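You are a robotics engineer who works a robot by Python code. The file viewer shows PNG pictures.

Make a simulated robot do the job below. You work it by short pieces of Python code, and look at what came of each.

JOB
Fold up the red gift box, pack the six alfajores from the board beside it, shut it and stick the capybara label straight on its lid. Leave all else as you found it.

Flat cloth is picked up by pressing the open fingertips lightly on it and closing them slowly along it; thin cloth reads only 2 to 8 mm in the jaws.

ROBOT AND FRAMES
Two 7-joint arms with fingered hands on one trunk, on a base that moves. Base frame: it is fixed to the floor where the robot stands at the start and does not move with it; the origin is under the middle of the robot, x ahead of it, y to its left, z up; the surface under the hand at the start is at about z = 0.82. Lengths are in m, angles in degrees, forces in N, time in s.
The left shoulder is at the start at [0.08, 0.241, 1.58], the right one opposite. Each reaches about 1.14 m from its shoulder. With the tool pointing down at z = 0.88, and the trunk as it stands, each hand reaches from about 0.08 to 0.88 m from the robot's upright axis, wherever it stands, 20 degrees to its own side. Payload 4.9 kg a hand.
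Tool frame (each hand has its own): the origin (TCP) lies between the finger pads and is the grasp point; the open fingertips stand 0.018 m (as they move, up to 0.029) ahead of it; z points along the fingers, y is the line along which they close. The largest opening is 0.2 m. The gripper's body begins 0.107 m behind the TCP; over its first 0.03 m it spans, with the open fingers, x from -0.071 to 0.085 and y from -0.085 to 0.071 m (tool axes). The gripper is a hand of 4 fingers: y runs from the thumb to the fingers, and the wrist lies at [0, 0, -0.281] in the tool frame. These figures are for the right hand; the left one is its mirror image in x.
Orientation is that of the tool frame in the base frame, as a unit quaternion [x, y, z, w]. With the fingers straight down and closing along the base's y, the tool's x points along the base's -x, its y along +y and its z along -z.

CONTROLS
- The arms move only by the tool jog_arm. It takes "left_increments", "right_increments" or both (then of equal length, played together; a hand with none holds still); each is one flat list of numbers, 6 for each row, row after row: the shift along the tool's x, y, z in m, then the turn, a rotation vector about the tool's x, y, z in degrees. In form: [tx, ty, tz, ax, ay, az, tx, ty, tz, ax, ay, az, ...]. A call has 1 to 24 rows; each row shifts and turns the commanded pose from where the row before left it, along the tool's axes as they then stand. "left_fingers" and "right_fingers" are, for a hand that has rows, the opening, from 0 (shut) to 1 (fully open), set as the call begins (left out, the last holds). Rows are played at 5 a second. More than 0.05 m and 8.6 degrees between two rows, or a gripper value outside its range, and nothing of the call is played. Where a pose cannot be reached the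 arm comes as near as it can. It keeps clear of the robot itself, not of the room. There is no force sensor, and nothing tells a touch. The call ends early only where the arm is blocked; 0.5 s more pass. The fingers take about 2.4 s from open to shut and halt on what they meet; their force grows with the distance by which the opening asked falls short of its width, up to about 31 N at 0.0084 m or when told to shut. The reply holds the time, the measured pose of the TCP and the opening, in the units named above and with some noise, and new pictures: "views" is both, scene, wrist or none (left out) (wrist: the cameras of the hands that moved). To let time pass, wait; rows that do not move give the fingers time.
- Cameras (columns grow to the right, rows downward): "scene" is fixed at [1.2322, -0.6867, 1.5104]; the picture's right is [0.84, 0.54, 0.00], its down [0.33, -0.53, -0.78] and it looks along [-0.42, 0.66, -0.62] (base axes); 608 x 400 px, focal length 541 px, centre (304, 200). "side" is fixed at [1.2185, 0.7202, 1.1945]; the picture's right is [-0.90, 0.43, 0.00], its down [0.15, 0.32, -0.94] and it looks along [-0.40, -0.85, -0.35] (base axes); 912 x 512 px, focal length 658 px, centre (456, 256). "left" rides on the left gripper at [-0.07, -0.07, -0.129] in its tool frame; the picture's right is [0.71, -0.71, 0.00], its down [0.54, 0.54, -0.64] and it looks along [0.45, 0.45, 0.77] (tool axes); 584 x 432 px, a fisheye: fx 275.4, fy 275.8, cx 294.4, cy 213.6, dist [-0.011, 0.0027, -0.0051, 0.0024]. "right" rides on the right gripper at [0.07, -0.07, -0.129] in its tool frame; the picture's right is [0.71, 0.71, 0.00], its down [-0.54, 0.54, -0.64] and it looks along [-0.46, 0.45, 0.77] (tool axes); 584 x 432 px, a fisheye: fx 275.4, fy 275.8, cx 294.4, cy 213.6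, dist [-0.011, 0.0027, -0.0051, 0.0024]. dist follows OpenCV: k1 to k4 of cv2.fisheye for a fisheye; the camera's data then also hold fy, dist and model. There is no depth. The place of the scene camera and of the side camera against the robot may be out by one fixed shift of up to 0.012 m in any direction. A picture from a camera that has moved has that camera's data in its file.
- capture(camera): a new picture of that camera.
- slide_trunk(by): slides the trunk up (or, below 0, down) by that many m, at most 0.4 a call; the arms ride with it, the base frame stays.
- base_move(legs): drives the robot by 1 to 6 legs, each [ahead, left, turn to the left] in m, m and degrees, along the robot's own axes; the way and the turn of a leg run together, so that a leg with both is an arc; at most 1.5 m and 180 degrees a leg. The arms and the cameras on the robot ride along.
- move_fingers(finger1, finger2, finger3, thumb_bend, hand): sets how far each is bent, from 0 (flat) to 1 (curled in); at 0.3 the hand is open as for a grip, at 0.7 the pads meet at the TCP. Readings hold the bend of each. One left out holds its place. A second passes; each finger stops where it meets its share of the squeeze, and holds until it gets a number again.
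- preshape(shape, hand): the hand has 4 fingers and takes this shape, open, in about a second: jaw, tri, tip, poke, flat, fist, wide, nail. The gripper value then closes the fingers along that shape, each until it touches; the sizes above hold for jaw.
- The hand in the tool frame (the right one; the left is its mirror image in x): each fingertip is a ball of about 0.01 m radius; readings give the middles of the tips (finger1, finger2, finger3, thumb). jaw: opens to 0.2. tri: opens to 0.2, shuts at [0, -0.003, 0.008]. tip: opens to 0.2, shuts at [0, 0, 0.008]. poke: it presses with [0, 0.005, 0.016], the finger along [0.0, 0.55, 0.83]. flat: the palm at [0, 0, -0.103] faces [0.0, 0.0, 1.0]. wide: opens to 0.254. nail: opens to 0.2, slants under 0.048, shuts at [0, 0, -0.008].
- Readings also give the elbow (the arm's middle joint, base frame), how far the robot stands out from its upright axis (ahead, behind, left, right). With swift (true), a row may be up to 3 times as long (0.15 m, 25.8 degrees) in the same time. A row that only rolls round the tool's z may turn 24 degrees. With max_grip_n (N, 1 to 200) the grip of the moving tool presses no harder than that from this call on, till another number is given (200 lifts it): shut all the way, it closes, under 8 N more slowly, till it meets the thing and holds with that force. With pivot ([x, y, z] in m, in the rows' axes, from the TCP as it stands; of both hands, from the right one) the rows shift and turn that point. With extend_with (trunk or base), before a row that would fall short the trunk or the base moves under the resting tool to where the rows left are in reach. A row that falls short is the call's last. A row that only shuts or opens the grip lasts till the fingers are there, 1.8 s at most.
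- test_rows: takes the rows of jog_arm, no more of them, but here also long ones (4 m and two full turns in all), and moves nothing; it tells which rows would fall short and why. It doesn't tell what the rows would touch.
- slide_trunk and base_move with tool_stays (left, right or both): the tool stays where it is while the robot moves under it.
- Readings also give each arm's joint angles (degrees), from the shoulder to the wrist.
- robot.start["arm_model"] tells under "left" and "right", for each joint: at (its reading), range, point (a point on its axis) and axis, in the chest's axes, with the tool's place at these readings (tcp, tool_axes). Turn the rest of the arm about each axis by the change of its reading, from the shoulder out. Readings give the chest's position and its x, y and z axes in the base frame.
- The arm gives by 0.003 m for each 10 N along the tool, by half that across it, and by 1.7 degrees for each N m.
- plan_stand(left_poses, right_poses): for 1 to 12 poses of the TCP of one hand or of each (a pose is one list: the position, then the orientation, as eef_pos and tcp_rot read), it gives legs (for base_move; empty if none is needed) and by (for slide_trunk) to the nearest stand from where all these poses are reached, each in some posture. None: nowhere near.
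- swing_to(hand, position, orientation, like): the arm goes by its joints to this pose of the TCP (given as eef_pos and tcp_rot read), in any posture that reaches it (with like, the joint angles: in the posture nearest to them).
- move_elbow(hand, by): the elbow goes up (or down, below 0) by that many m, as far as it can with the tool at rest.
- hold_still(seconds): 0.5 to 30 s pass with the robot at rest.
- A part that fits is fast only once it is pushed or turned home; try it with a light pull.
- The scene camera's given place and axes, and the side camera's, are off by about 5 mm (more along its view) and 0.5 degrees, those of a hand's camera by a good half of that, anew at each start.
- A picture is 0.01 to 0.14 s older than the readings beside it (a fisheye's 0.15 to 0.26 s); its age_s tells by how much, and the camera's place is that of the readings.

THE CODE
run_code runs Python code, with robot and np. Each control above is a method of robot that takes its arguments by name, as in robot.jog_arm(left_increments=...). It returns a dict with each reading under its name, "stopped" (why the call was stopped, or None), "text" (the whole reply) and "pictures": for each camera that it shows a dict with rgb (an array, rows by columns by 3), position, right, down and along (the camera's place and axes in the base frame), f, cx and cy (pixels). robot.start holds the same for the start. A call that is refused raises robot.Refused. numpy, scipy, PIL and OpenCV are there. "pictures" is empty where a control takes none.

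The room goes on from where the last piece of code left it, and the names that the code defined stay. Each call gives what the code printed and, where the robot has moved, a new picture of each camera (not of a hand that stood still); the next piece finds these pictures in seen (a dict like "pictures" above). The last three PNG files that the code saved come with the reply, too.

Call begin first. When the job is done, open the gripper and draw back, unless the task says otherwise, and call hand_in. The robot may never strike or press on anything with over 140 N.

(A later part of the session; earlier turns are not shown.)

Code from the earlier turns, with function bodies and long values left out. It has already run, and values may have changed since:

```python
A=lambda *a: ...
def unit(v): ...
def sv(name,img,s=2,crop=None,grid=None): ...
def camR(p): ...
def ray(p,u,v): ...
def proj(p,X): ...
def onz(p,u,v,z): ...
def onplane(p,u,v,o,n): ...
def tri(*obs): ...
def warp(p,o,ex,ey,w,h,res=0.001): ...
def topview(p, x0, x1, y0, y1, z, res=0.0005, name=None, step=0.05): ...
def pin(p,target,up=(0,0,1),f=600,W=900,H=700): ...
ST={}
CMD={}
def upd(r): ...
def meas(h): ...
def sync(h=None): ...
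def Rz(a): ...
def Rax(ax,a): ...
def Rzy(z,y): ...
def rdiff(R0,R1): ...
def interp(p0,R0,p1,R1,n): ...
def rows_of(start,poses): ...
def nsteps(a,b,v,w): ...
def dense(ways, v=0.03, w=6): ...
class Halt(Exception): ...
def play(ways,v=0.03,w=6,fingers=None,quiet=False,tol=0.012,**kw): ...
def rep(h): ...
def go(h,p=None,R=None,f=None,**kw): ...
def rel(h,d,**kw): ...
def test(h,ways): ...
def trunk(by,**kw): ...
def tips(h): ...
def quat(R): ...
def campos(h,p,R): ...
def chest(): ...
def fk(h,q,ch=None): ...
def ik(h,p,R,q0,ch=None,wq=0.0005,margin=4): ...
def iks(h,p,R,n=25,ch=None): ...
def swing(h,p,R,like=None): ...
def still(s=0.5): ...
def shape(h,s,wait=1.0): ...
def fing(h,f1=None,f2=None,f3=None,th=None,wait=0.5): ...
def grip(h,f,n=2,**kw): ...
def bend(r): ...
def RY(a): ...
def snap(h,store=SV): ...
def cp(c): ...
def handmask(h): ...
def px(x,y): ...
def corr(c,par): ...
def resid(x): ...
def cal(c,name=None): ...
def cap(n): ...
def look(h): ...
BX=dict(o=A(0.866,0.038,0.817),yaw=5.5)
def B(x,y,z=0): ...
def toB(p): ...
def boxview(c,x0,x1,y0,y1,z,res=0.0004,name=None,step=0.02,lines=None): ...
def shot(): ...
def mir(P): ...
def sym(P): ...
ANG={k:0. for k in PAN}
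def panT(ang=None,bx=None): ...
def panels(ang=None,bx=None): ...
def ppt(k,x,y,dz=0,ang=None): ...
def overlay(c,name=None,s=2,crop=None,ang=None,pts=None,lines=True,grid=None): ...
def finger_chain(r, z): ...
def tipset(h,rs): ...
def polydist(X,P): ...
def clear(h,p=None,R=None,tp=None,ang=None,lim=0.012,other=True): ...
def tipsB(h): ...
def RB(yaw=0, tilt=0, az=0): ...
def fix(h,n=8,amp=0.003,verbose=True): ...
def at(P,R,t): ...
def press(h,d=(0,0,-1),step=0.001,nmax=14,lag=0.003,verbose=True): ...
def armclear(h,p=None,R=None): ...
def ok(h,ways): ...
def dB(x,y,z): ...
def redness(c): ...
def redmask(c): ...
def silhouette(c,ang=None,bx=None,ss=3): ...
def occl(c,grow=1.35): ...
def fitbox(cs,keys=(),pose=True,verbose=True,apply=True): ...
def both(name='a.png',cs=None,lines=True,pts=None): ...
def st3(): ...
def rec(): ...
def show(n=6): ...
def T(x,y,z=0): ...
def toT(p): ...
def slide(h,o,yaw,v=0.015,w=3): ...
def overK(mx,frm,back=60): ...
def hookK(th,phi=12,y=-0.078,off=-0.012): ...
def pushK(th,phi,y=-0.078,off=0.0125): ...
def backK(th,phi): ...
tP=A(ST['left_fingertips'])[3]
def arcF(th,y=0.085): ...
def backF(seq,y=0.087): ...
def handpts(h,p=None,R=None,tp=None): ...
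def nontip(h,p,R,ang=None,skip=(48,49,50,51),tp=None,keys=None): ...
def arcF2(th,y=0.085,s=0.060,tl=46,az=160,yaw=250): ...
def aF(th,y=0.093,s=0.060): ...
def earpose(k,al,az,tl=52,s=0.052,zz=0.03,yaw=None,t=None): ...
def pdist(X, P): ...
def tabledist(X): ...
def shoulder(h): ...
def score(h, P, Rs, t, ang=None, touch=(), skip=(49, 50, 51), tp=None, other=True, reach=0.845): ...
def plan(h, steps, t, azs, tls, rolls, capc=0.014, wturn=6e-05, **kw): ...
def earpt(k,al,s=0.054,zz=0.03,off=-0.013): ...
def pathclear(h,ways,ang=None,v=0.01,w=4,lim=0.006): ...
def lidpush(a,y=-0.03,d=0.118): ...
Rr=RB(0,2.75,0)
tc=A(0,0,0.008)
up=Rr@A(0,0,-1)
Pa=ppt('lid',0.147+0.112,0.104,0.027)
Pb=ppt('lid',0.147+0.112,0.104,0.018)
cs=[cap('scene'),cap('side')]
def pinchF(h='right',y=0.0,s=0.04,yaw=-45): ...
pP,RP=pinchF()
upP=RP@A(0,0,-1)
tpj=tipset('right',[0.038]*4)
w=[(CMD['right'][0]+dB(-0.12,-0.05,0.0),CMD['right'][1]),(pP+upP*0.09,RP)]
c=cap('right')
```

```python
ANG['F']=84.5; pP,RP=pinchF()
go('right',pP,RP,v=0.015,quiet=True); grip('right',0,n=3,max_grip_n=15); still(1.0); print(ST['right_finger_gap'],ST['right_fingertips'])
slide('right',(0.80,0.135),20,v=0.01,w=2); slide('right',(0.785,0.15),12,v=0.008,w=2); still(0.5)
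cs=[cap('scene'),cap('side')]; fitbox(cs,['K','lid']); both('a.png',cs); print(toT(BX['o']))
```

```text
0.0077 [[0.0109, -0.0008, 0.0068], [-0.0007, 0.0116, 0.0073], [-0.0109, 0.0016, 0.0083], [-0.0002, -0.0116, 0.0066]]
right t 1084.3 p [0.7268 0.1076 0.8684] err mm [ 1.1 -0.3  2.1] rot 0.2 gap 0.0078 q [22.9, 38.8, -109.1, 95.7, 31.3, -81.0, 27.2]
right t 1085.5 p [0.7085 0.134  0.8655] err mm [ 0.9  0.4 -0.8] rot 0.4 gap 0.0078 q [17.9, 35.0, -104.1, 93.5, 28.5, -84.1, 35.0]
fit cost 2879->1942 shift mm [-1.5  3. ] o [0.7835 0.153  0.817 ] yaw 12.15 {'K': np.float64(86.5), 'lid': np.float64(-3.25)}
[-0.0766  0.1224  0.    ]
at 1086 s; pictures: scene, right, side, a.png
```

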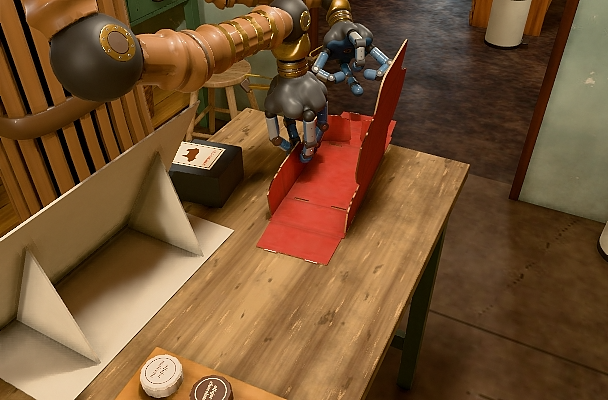

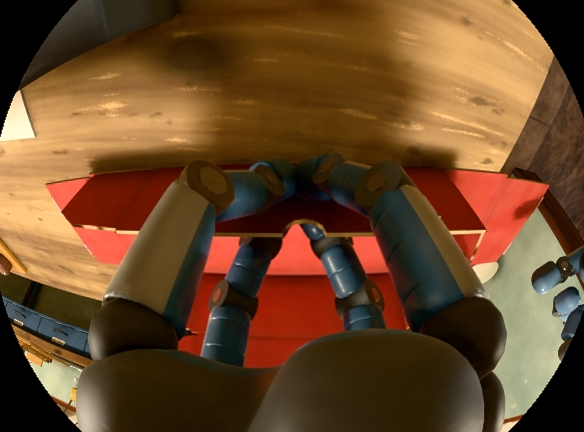

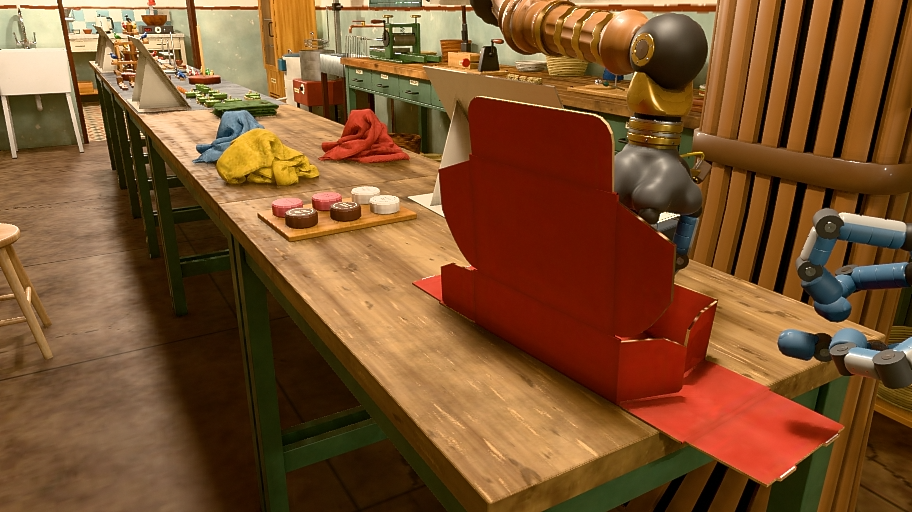

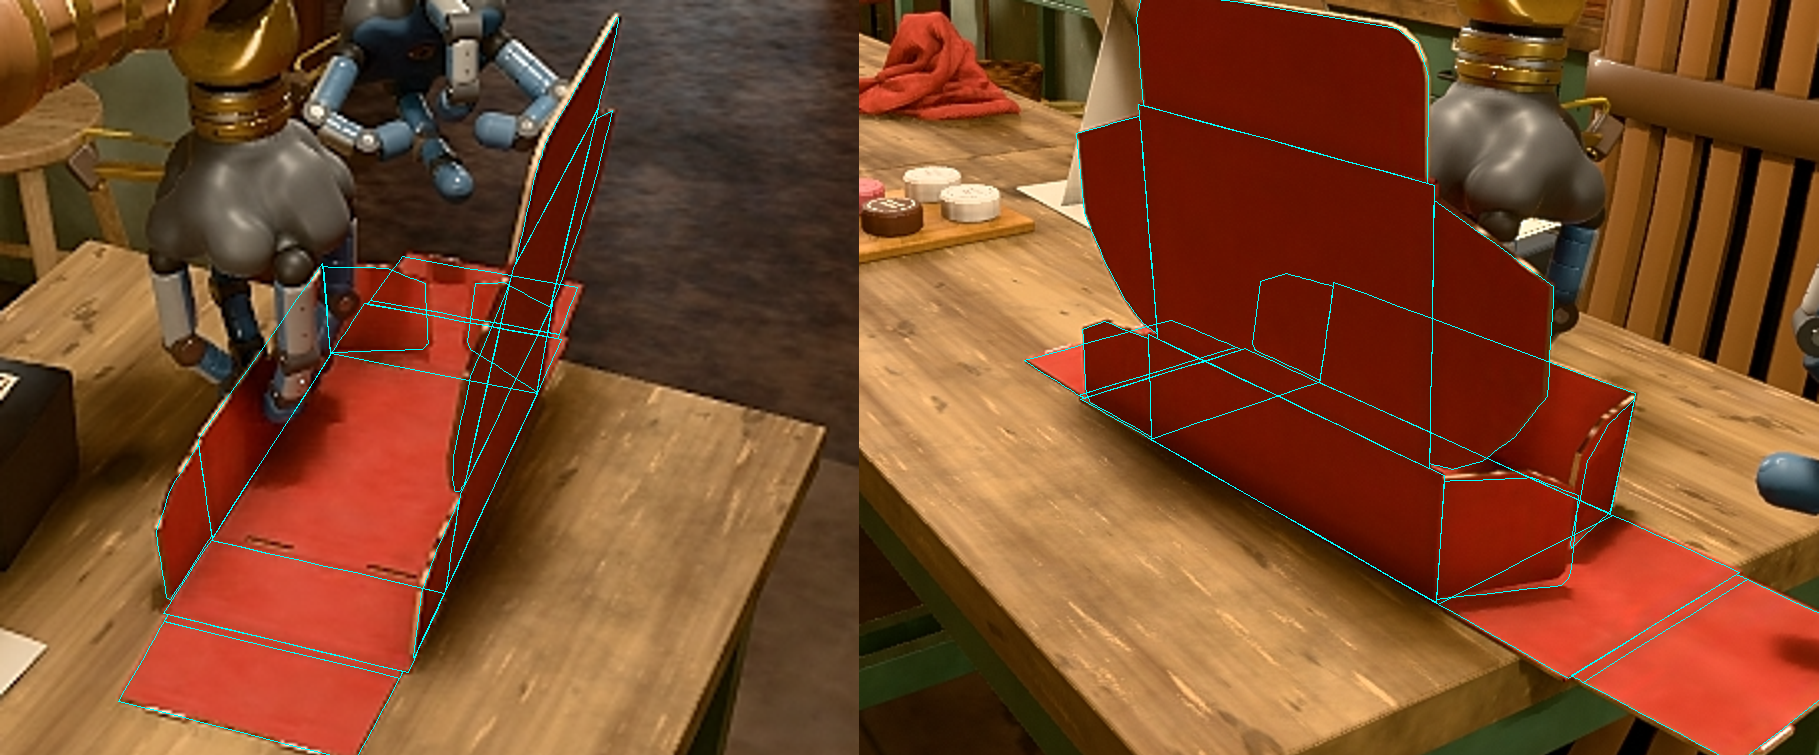

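```python
ANG['FL']=79
grip('right',0.28,n=3,max_grip_n=200); still(0.5)
go('right',CMD['right'][0]+A(0,0,0.085),v=0.02,quiet=True)
RH=RB(0,2,0); pH=at(B(-0.012,-0.036,0.0165),RH,A(0,0,0.008))
go('right',pH+A(0,0,0.095),RH,v=0.02,w=6,quiet=True)
fing('right',f1=0.0,f2=bend(0.085),f3=0.76,th=bend(0.085),wait=1.5)
fix('right',n=6,amp=0.002)
print(pathclear('right',[(pH+A(0,0,0.005),RH)],lim=0.01))
go('right',pH+A(0,0,0.02),v=0.015,quiet=True); go('right',pH+A(0,0,0.004),v=0.005,quiet=True)
cs=[cap('scene'),cap('side')]; fitbox(cs,['K','lid'])
oth=handpts('right',pH,RH)
als=[45,60,75,90,102,112,122]
WKL=plan('left',[(earpt('KL',a,s=0.054,zz=0.024),{'KL':max(a,60),'FL':100},('KL',)) for a in als],tP,range(70,121,10),[42,50,58,66],[-35,-20,-5,10,25],reach=0.845,other=oth,capc=0.012)
test('left',WKL)
for (p,R),a in zip(WKL,als): print(a,clear('left',p,R,ang={'KL':max(a,60)},lim=0.008,other=oth))
als2=[62,78,90,102,112,122]
WFL=plan('left',[(earpt('FL',a,s=0.054,zz=0.024),{'FL':max(a,79),'KL':100},('FL',)) for a in als2],tP,range(70,121,10),[42,50,58,66],[-35,-20,-5,10,25],reach=0.845,other=oth,capc=0.012)
test('left',WFL)
for (p,R),a in zip(WFL,als2): print(a,clear('left',p,R,ang={'FL':max(a,79),'KL':90},lim=0.008,other=oth))
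```

```text
fix right [0.7 1.5 1.1] [-0.02  0.03  0.1 ] sd [1.  0.5 0.5] [0.1  0.12 0.16]
{'base': (8.7, 8, 9), 'R': (8.9, 8, 9)}
fit cost 1968->1955 shift mm [ 0.5 -0.5] o [0.784  0.1525 0.817 ] yaw 12.15 {'K': np.float64(86.0), 'lid': np.float64(-2.5)}
0 (90, 58, 10) 8.9 | 1 (90, 58, 10) 10.8 | 2 (90, 58, 10) 11.4 | 3 (90, 58, 10) 11.8 | 4 (90, 58, 10) 11.9 | 5 (90, 58, 10) 11.0 | 6 (90, 66, 10) 5.3 | 
every row is in reach
left fingertips at the last pose, as now bent (base frame): [[0.745, 0.283, 0.87], [0.786, 0.28, 0.895], [0.809, 0.303, 0.859], [0.786, 0.251, 0.846]]
45 {}
60 {'KL': (1.8, 51)}
75 {'KL': (1.9, 51)}
90 {'KL': (1.9, 51)}
102 {'FL': (4.4, 9), 'KL': (2.0, 51), 'hand': 44.7}
112 {'FL': (-5.2, 9), 'KL': (2.0, 51), 'hand': 36.7}
122 {'K': (7.0, 35), 'FL': (-11.1, 9), 'KL': (2.1, 51), 'L': (6.8, 44), 'hand': 30.5}
0 (80, 58, 10) 11.9 | 1 (80, 58, 10) 12.8 | 2 (80, 58, 10) 13.1 | 3 (80, 58, 10) 13.3 | 4 (80, 58, 10) 10.6 | 5 (80, 66, 10) 3.0 | 
every row is in reach
left fingertips at the last pose, as now bent (base frame): [[0.704, 0.279, 0.871], [0.744, 0.27, 0.897], [0.771, 0.288, 0.86], [0.739, 0.241, 0.847]]
62 {}
78 {'FL': (2.9, 51)}
90 {'FL': (1.9, 51), 'hand': 44.9}
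102 {'FL': (1.9, 51), 'hand': 33.8}
112 {'FL': (1.9, 51), 'KL': (5.2, 35), 'hand': 24.6}
122 {'FL': (2.0, 51), 'KL': (-2.8, 35), 'hand': 19.8}
at 1105 s; pictures: scene, right, side
```

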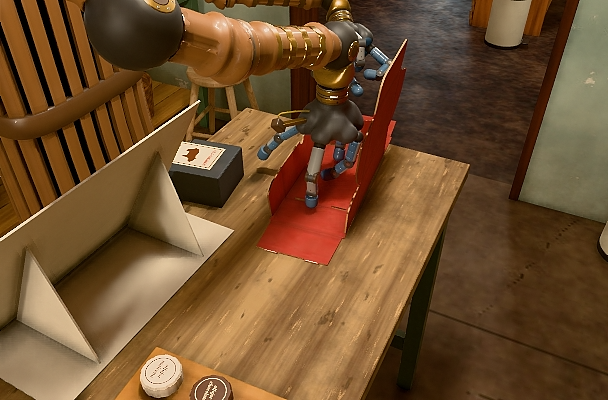

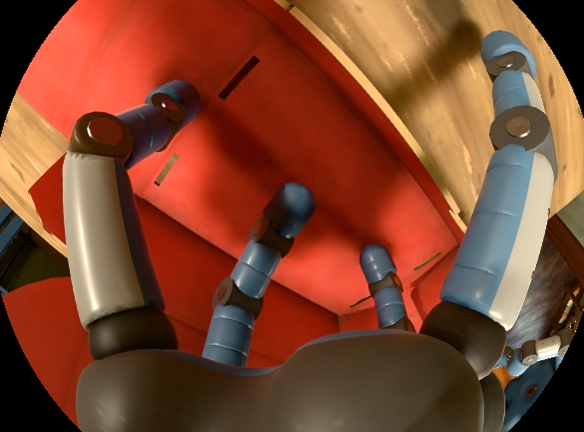

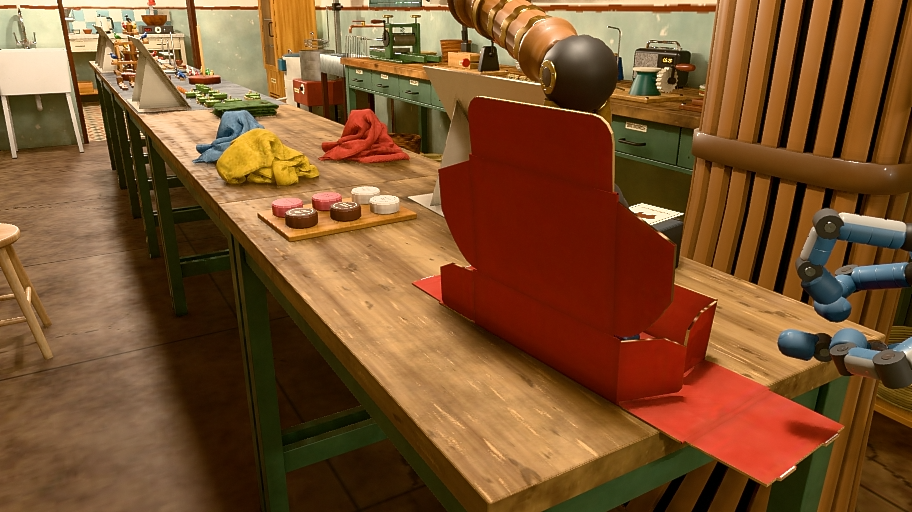

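```python
press('right',step=0.0015,nmax=9,lag=0.0055)
pre=(WKL[0][0]+dB(0,0.05,0.015),WKL[0][1])
print(pathclear('left',[pre,WKL[0]])); ok('left',[pre]+WKL)
play({'left':[pre,WKL[0]]},v=0.015,w=4,quiet=True)
play({'left':WKL[1:]},v=0.004,w=3); still(1.0)
c=cap('right'); ANG['KL']=120; overlay(c,'b.png',5,(300,230,500,350))
play({'left':WKL[::-1][1:5]},v=0.006,w=3,quiet=True); rel('left',dB(0,0.03,0.005),v=0.01,quiet=True); still(1.0)
ANG['KL']=88; cs=[cap('scene'),cap('side')]; fitbox(cs,['K','lid']); both('a.png',cs); c=cap('right'); overlay(c,'c.png',5,(300,230,500,350))
```

```text
right lags [-1.2  0.   1.9  1.8  1.6  2.9  2.7  7.3] tips [[-151.3, -31.6, 37.5], [-12.3, 51.0, 16.2], [-14.9, -31.3, 25.8], [-11.4, -108.7, 15.0]]
{}
left t 1121.6 p [0.7843 0.2592 0.8488] err mm [-1.   0.9 -1.5] rot 0.3 gap 0.0 q [-7.6, 9.9, 52.1, 62.3, 44.7, -109.4, -115.4]
fit cost 2199->1700 shift mm [ 0. -1.] o [0.784  0.1515 0.817 ] yaw 12.15 {'K': np.float64(85.0), 'lid': np.float64(-2.25)}
at 1127 s; pictures: scene, right, left, side, b.png, a.png, c.png
```

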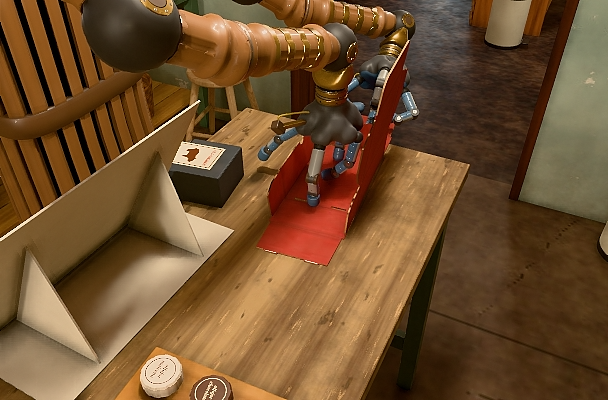

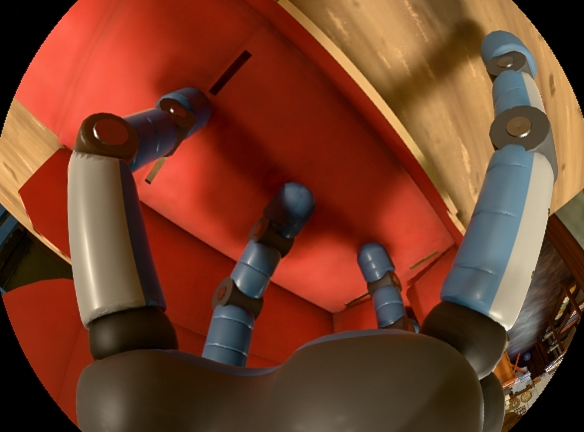

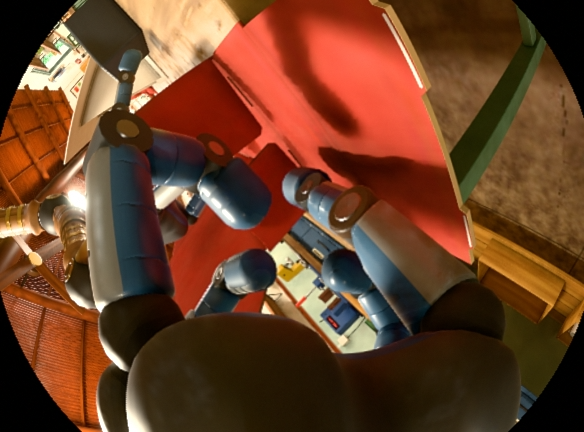

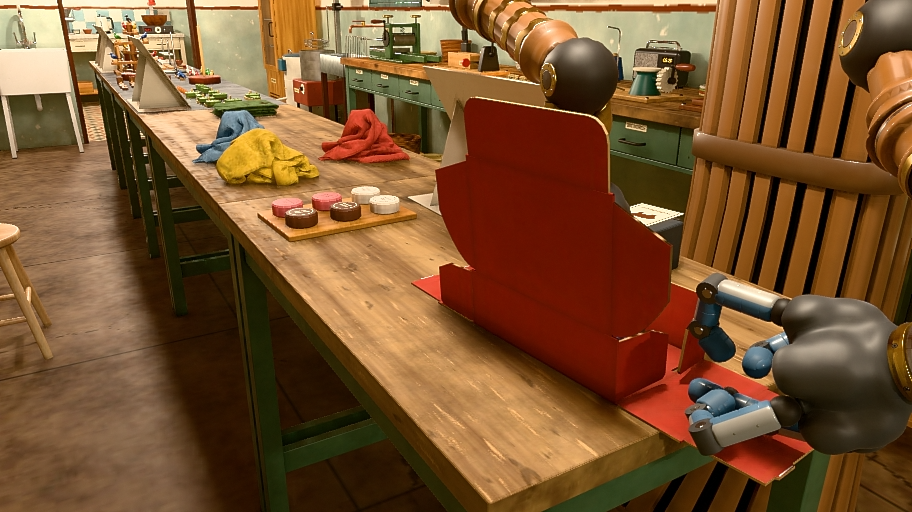

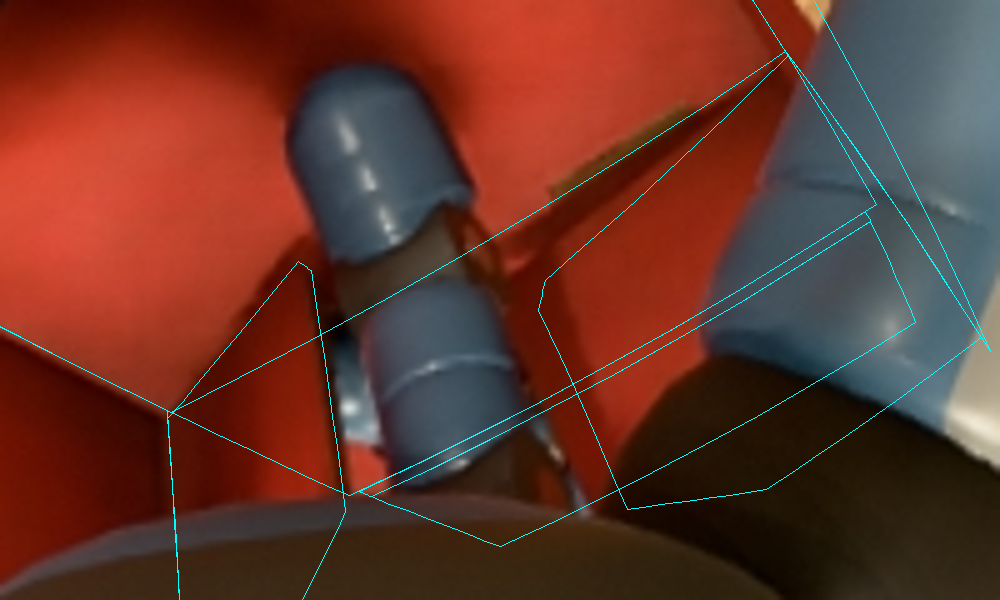

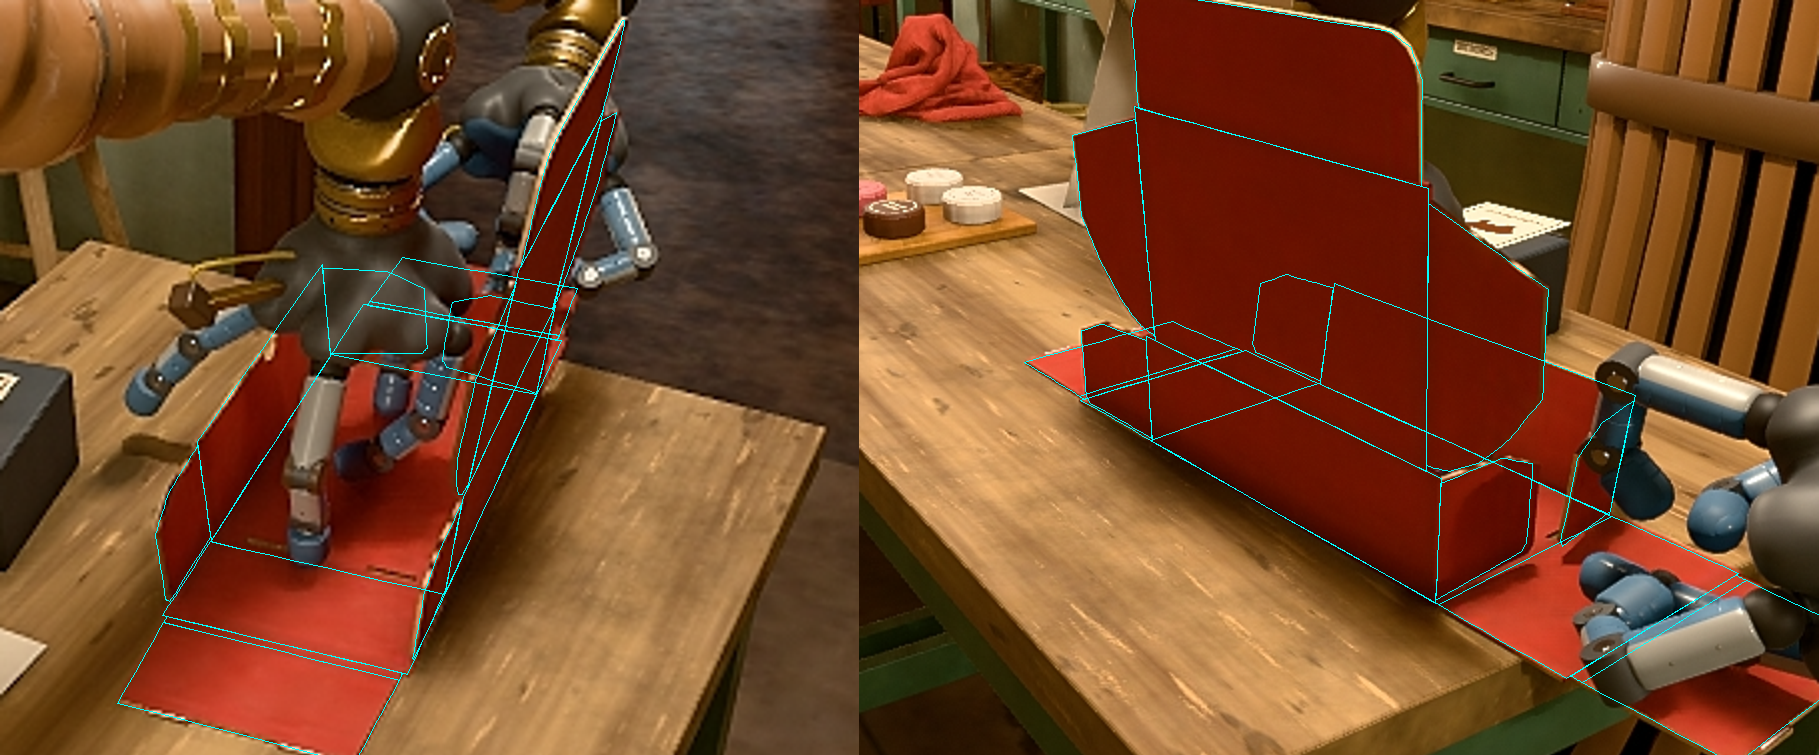

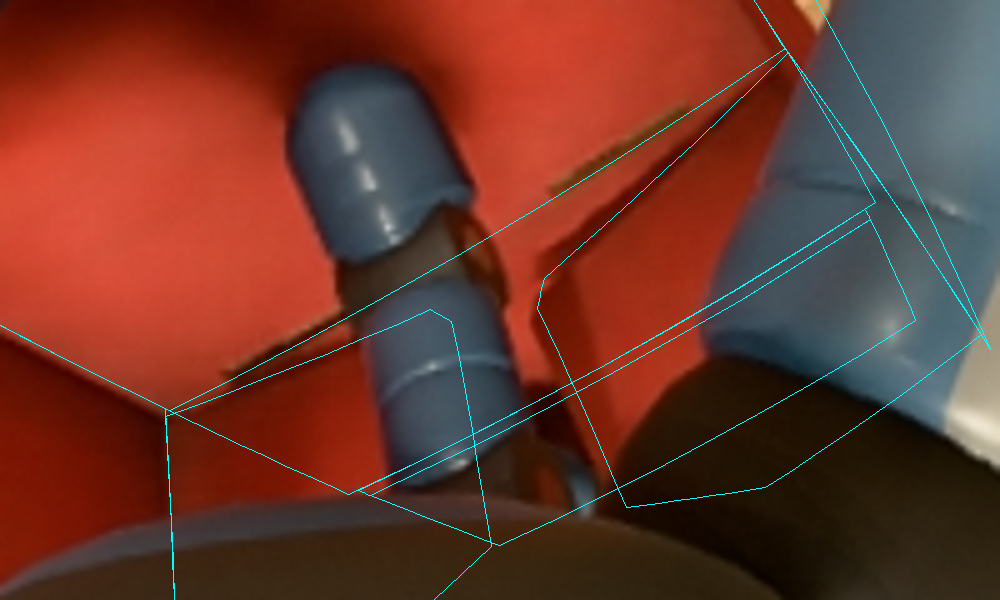

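```python
ANG['KL']=87
pre=(WFL[0][0]+dB(0,0.03,0.005),WFL[0][1])
print(pathclear('left',[pre,WFL[0]])); ok('left',[pre]+WFL)
play({'left':[pre,WFL[0]]},v=0.015,w=4,quiet=True)
play({'left':WFL[1:]},v=0.004,w=3); still(1.0)
c=cap('right'); ANG['FL']=120; overlay(c,'b.png',5,(300,200,500,350))
play({'left':WFL[::-1][1:5]},v=0.006,w=3,quiet=True); rel('left',dB(0,0.05,0.02),v=0.01,quiet=True); still(1.0)
ANG['FL']=88; cs=[cap('scene'),cap('side')]; fitbox(cs,['K','lid','F']); both('a.png',cs); c=cap('right'); overlay(c,'c.png',5,(300,230,500,350))
```

```text
{}
left t 1133.1 p [0.7383 0.2492 0.8507] err mm [-1.4  0.8 -0.9] rot 0.2 gap 0.0 q [40.7, 6.3, -8.8, 63.2, 53.6, -110.8, -115.7]
fit cost 1877->1871 shift mm [0. 0.] o [0.784  0.1515 0.817 ] yaw 12.15 {'K': np.float64(85.0), 'lid': np.float64(-2.25), 'F': np.float64(84.0)}
at 1139 s; pictures: scene, left, side, b.png, a.png, c.png
```

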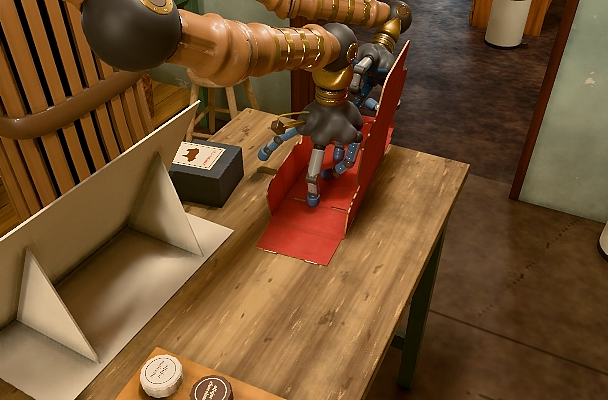

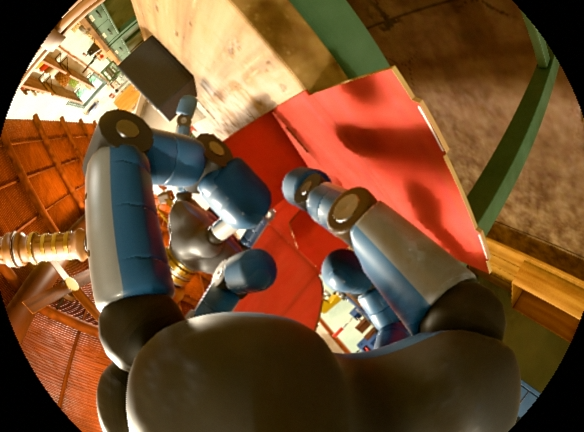

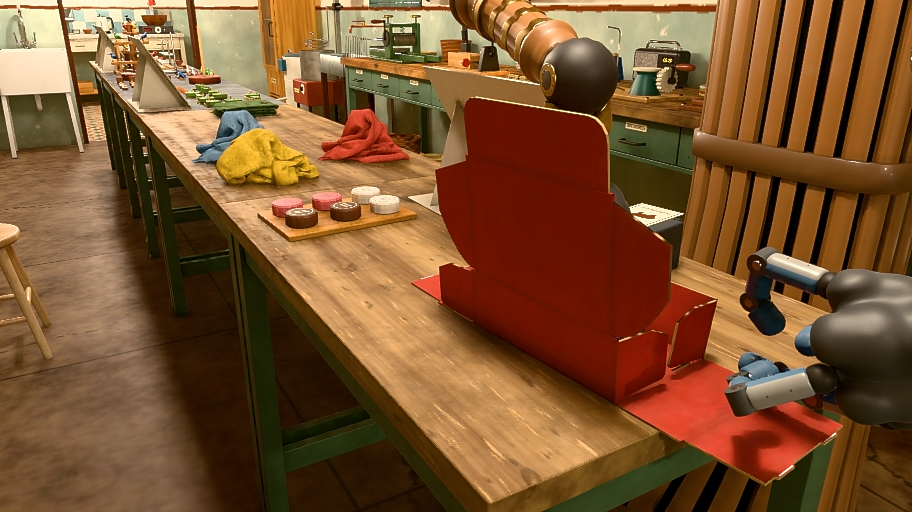

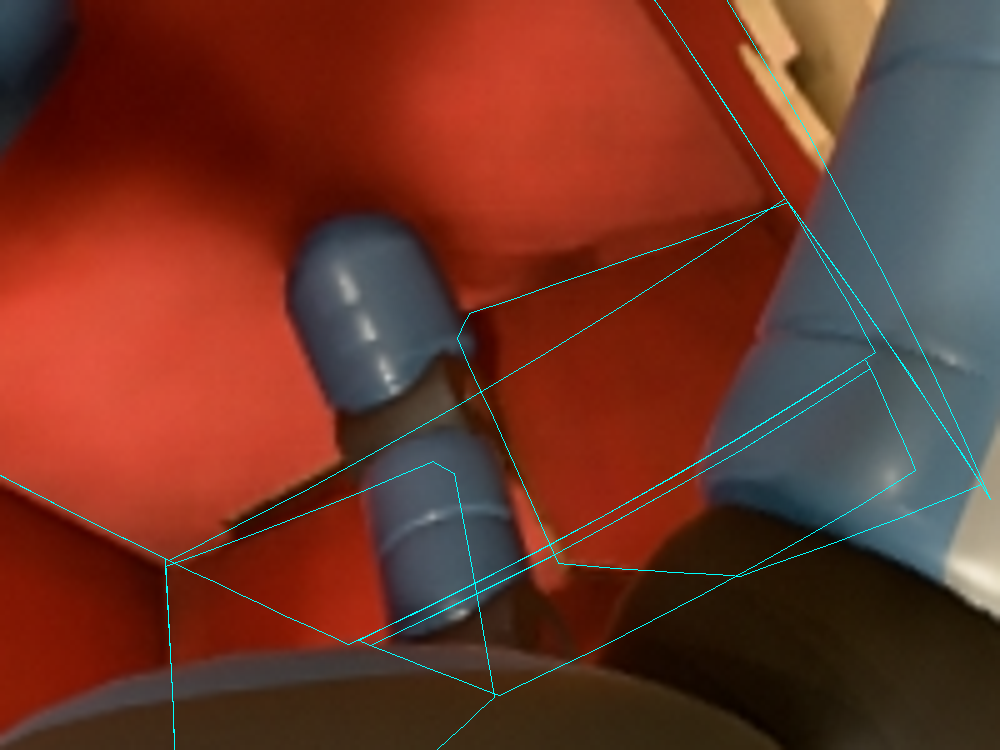

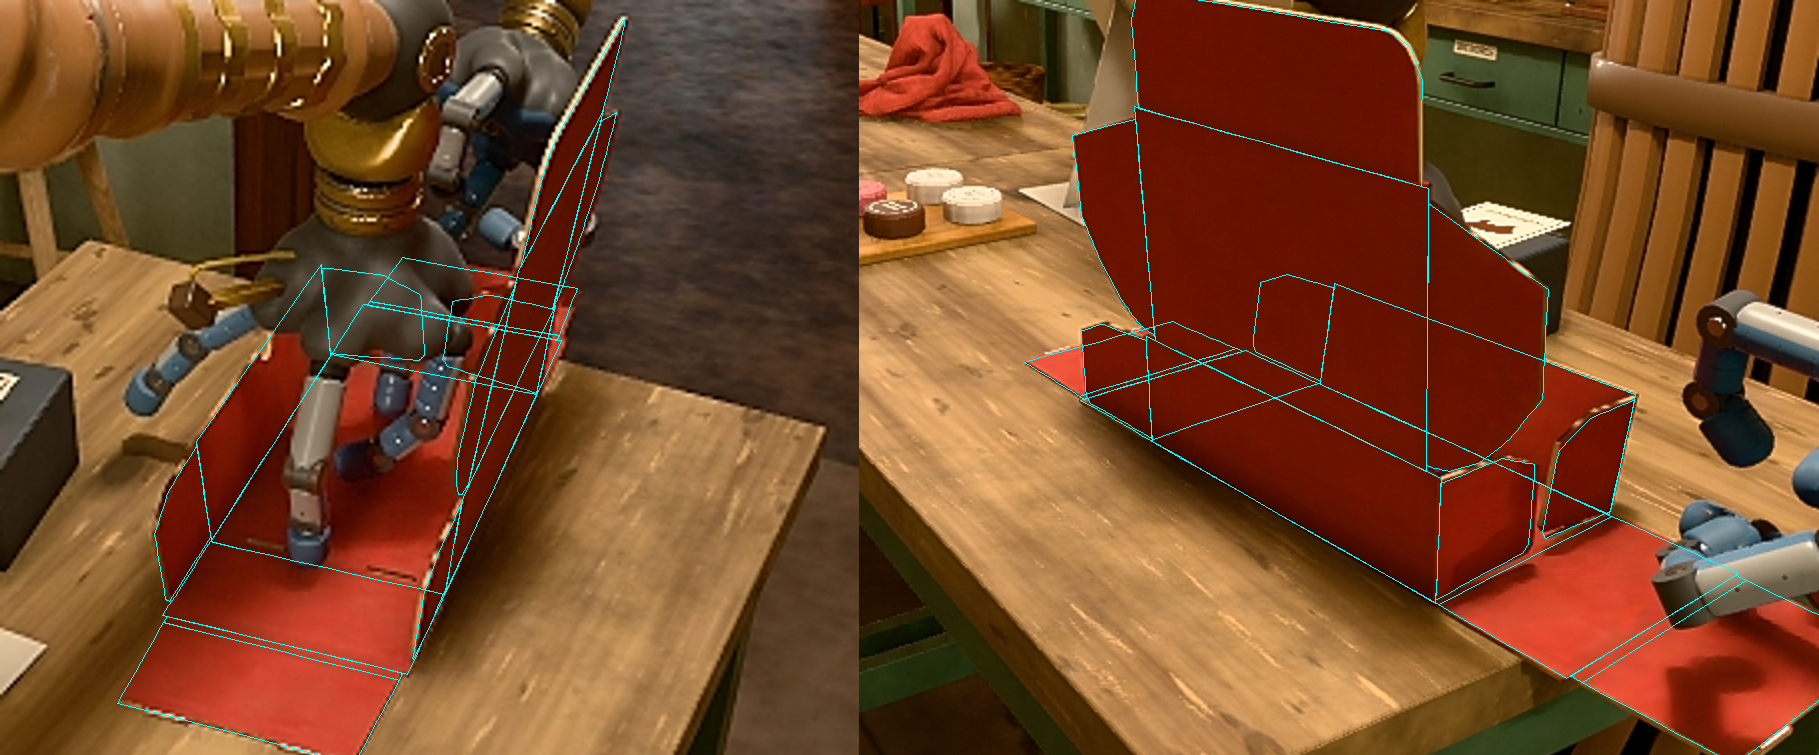

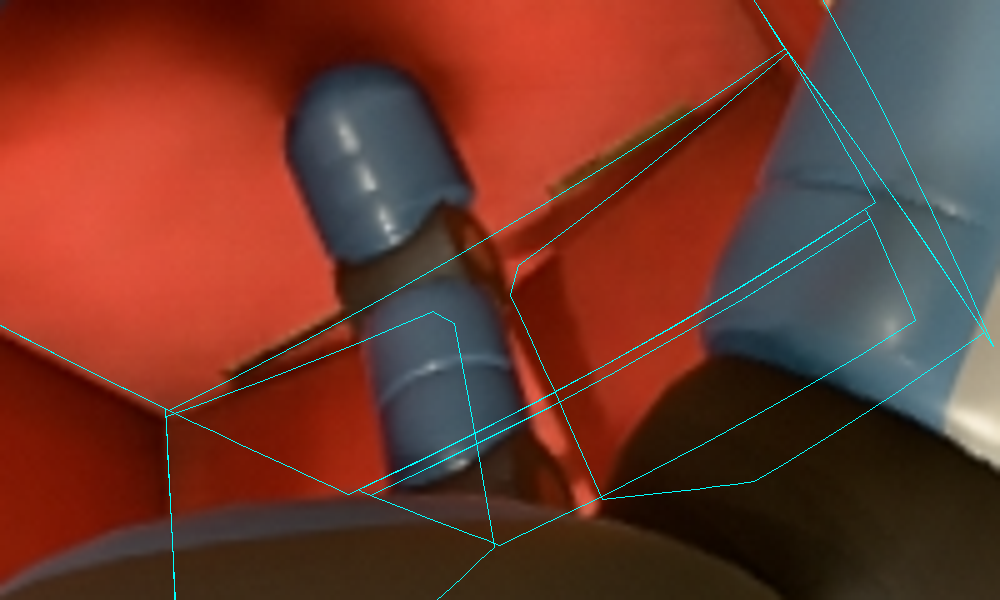

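```python
def holder(x,y,r=0.085,tilt=2,yaw=0,h='right'):
    global pH,RH
    RH=RB(yaw,tilt,0); pH=at(B(x,y,0.0165),RH,A(0,0,0.008))
def unload(h='right',dz=0.012):
    go(h,meas(h)[0]+A(0,0,dz),v=0.005,tol=0.02,quiet=True); still(0.5)
unload(); fing('right',f2=bend(0.085),th=bend(0.085),wait=0.5)
holder(-0.008,-0.092); print(pathclear('right',[(pH+A(0,0,0.012),RH)],lim=0.008),armclear('right',pH,RH))
go('right',pH+A(0,0,0.012),RH,v=0.012,quiet=True); go('right',pH+A(0,0,0.004),v=0.004,quiet=True)
oth=handpts('right',pH,RH)
def Lang(a,ph): return {'L':a,'Lr':ph*0.5 if ph<=20 else min(ph-10,92),'Li':ph*0.5 if ph<=20 else ph-min(ph-10,92)}
def Lpt(a,ph,x=-0.012,yf=0.249,off=-0.0125): return ppt('Li',x,yf,off,ang=Lang(a,ph))
st=[(B(-0.012,0.30,-0.02),{},())]+[(B(-0.012,0.25,-0.02),{},('Li',))]
seq=[(0,0),(12,6),(25,14),(40,16),(55,16),(70,16),(82,16),(90,18),(90,35),(90,55),(90,75),(90,90),(90,102)]
st+=[(Lpt(a,ph),Lang(a,ph),('Li',)) for a,ph in seq]
WL=plan('left',st,tP,range(90,151,10),[20,30,40,50,60,68],[-15,0,15,30,45],reach=0.845,other=oth,capc=0.012,skip=(47,48,49,50,51))
test('left',WL)
for (p,R),s in zip(WL,st): print(s[1],clear('left',p,R,ang=s[1],lim=0.008,other=oth))
```

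```text
{} {'q': [22.0, 47.0, -109.0, 84.0, 49.0, -73.0, -20.0], 'e': np.float64(0.0), 'card': 0.081, 'elbow': [0.73, -0.32, 1.28]}
0 (90, 40, 30) 26.7 | 1 (90, 40, 30) 9.4 | 2 (90, 40, 30) 7.8 | 3 (90, 40, 30) 12.4 | 4 (90, 40, 30) 10.6 | 5 (90, 40, 30) 10.2 | 6 (90, 40, 30) 12.4 | 7 (90, 40, 30) 16.4 | 8 (90, 40, 30) 20.5 | 9 (90, 40, 30) 14.4 | 10 (110, 30, 15) 18.3 | 11 (110, 30, 15) 25.3 | 12 (110, 30, 15) 22.8 | 13 (110, 30, 15) 20.3 | 14 (110, 30, 15) 13.2 | 
every row is in reach
left fingertips at the last pose, as now bent (base frame): [[0.723, 0.197, 0.938], [0.77, 0.201, 0.95], [0.77, 0.246, 0.93], [0.759, 0.201, 0.894]]
{} {'table': (-30.1, 51)}
{} {'Li': (-0.5, 48), 'table': (-30.1, 51)}
{'L': 0, 'Lr': 0.0, 'Li': 0.0} {'Li': (-9.4, 48), 'table': (-21.1, 51)}
{'L': 12, 'Lr': 3.0, 'Li': 3.0} {'Li': (-2.9, 48)}
{'L': 25, 'Lr': 7.0, 'Li': 7.0} {'Li': (0.1, 51)}
{'L': 40, 'Lr': 8.0, 'Li': 8.0} {'Li': (0.4, 51)}
{'L': 55, 'Lr': 8.0, 'Li': 8.0} {'Li': (0.8, 51)}
{'L': 70, 'Lr': 8.0, 'Li': 8.0} {'Li': (1.2, 51)}
{'L': 82, 'Lr': 8.0, 'Li': 8.0} {'Li': (1.5, 51)}
{'L': 90, 'Lr': 9.0, 'Li': 9.0} {'Li': (1.7, 51)}
{'L': 90, 'Lr': 25, 'Li': 10} {'Li': (1.9, 51)}
{'L': 90, 'Lr': 45, 'Li': 10} {'Li': (2.2, 51)}
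{'L': 90, 'Lr': 65, 'Li': 10} {'Li': (2.4, 51), 'hand': 40.8}
{'L': 90, 'Lr': 80, 'Li': 10} {'Li': (2.5, 51), 'hand': 30.6}
{'L': 90, 'Lr': 92, 'Li': 10} {'Li': (2.5, 51), 'hand': 27.6}
at 1145 s; pictures: scene, right, side
```

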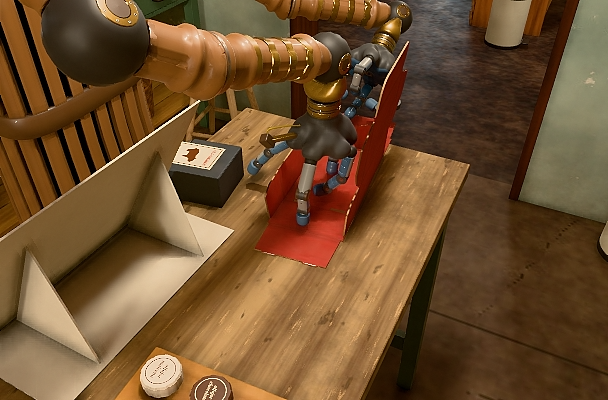

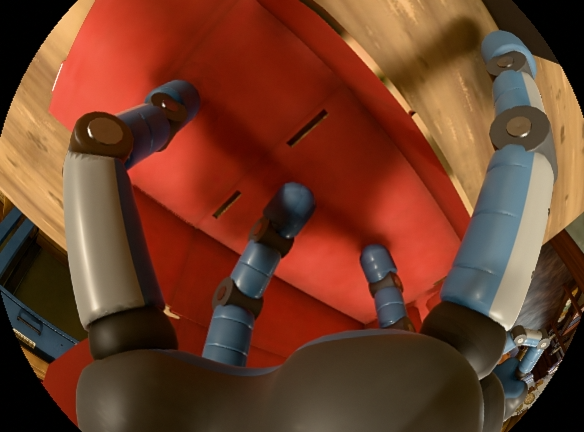

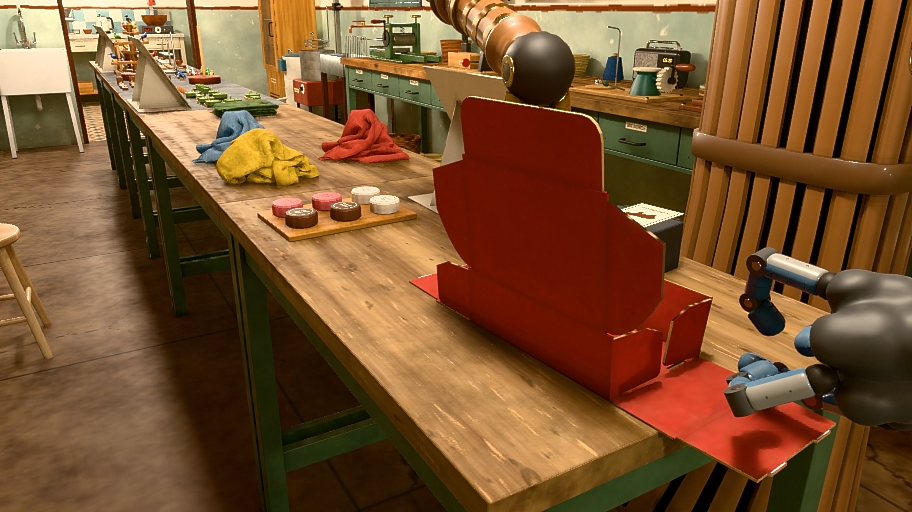

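```python
press('right',step=0.0015,nmax=9,lag=0.005)
cs=[cap('scene'),cap('side')]; fitbox(cs,['K','lid','F'])
st=[(B(-0.012,0.305,-0.022),{},())]+[(B(-0.012,0.25,-0.022),{},('Li',))]+[(Lpt(a,ph),Lang(a,ph),('Li',)) for a,ph in seq]
ori=[(95,55,25)]*4+[(95,50,25),(95,45,25),(95,42,25),(95,40,25),(95,40,25),(100,38,25),(110,32,15),(110,30,15),(110,30,15),(110,30,15),(110,30,15)]
WL=[]
for (P,an,_),(az,tl,ro) in zip(st,ori):
    R=RB(az+90+ro,tl,az); WL.append((at(P,R,tP),R)); print(an,{k:v for k,v in clear('left',*WL[-1],ang=an,lim=0.008).items() if k!='table'},round(float((tabledist(handpts('left',*WL[-1])[0])-handpts('left',*WL[-1])[1]).min()),3))
pre=(at(B(-0.012,0.31,0.04),WL[0][1],tP),WL[0][1])
ok('left',[pre]+WL)
play({'left':[pre]+WL[:2]},v=0.012,w=4,quiet=True)
play({'left':WL[2:7]},v=0.007,w=3); still(0.5)
ANG.update(Lang(55,16)); cs=[cap('scene'),cap('side')]; fitbox(cs,['L','Lr','K']); both('a.png',cs)
```

```text
right lags [-1.7 -0.5  0.8  1.   4.   4.9] tips [[-146.3, -88.8, 37.9], [-6.9, -6.7, 15.5], [-9.8, -89.2, 26.4], [-7.5, -170.6, 15.5]]
fit cost 4258->1999 shift mm [ 1.  -6.5] o [0.785 0.145 0.817] yaw 11.85 {'K': np.float64(85.0), 'lid': np.float64(-2.75), 'F': np.float64(84.0)}
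{} {} 0.112
{} {'Li': (3.1, 9)} 0.058
{'L': 0, 'Lr': 0.0, 'Li': 0.0} {'Li': (-3.7, 48)} 0.057
{'L': 12, 'Lr': 3.0, 'Li': 3.0} {'Li': (-0.1, 51)} 0.06
{'L': 25, 'Lr': 7.0, 'Li': 7.0} {'Li': (0.3, 51)} 0.072
{'L': 40, 'Lr': 8.0, 'Li': 8.0} {'Li': (0.5, 51)} 0.088
{'L': 55, 'Lr': 8.0, 'Li': 8.0} {'Li': (0.9, 51)} 0.105
{'L': 70, 'Lr': 8.0, 'Li': 8.0} {'Li': (1.2, 51)} 0.12
{'L': 82, 'Lr': 8.0, 'Li': 8.0} {'Li': (1.5, 51)} 0.126
{'L': 90, 'Lr': 9.0, 'Li': 9.0} {'Li': (1.7, 51)} 0.127
{'L': 90, 'Lr': 25, 'Li': 10} {'Li': (1.9, 51)} 0.123
{'L': 90, 'Lr': 45, 'Li': 10} {'Li': (2.2, 51)} 0.111
{'L': 90, 'Lr': 65, 'Li': 10} {'Li': (2.4, 51), 'hand': 38.0} 0.095
{'L': 90, 'Lr': 80, 'Li': 10} {'Li': (2.5, 51), 'hand': 27.5} 0.08
{'L': 90, 'Lr': 92, 'Li': 10} {'Li': (2.5, 51), 'hand': 24.2} 0.067
left t 1161.7 p [0.7318 0.3331 0.9378] err mm [-1.1  0.  -1. ] rot 0.1 gap 0.0 q [59.4, -3.9, -19.8, 100.3, 38.6, -113.7, -82.8]
fit cost 3030->2391 shift mm [ 2. -1.] o [0.787 0.144 0.817] yaw 11.40 {'L': np.float64(54.0), 'Lr': np.float64(6.0), 'K': np.float64(85.0)}
at 1162 s; pictures: scene, right, left, side, a.png
```

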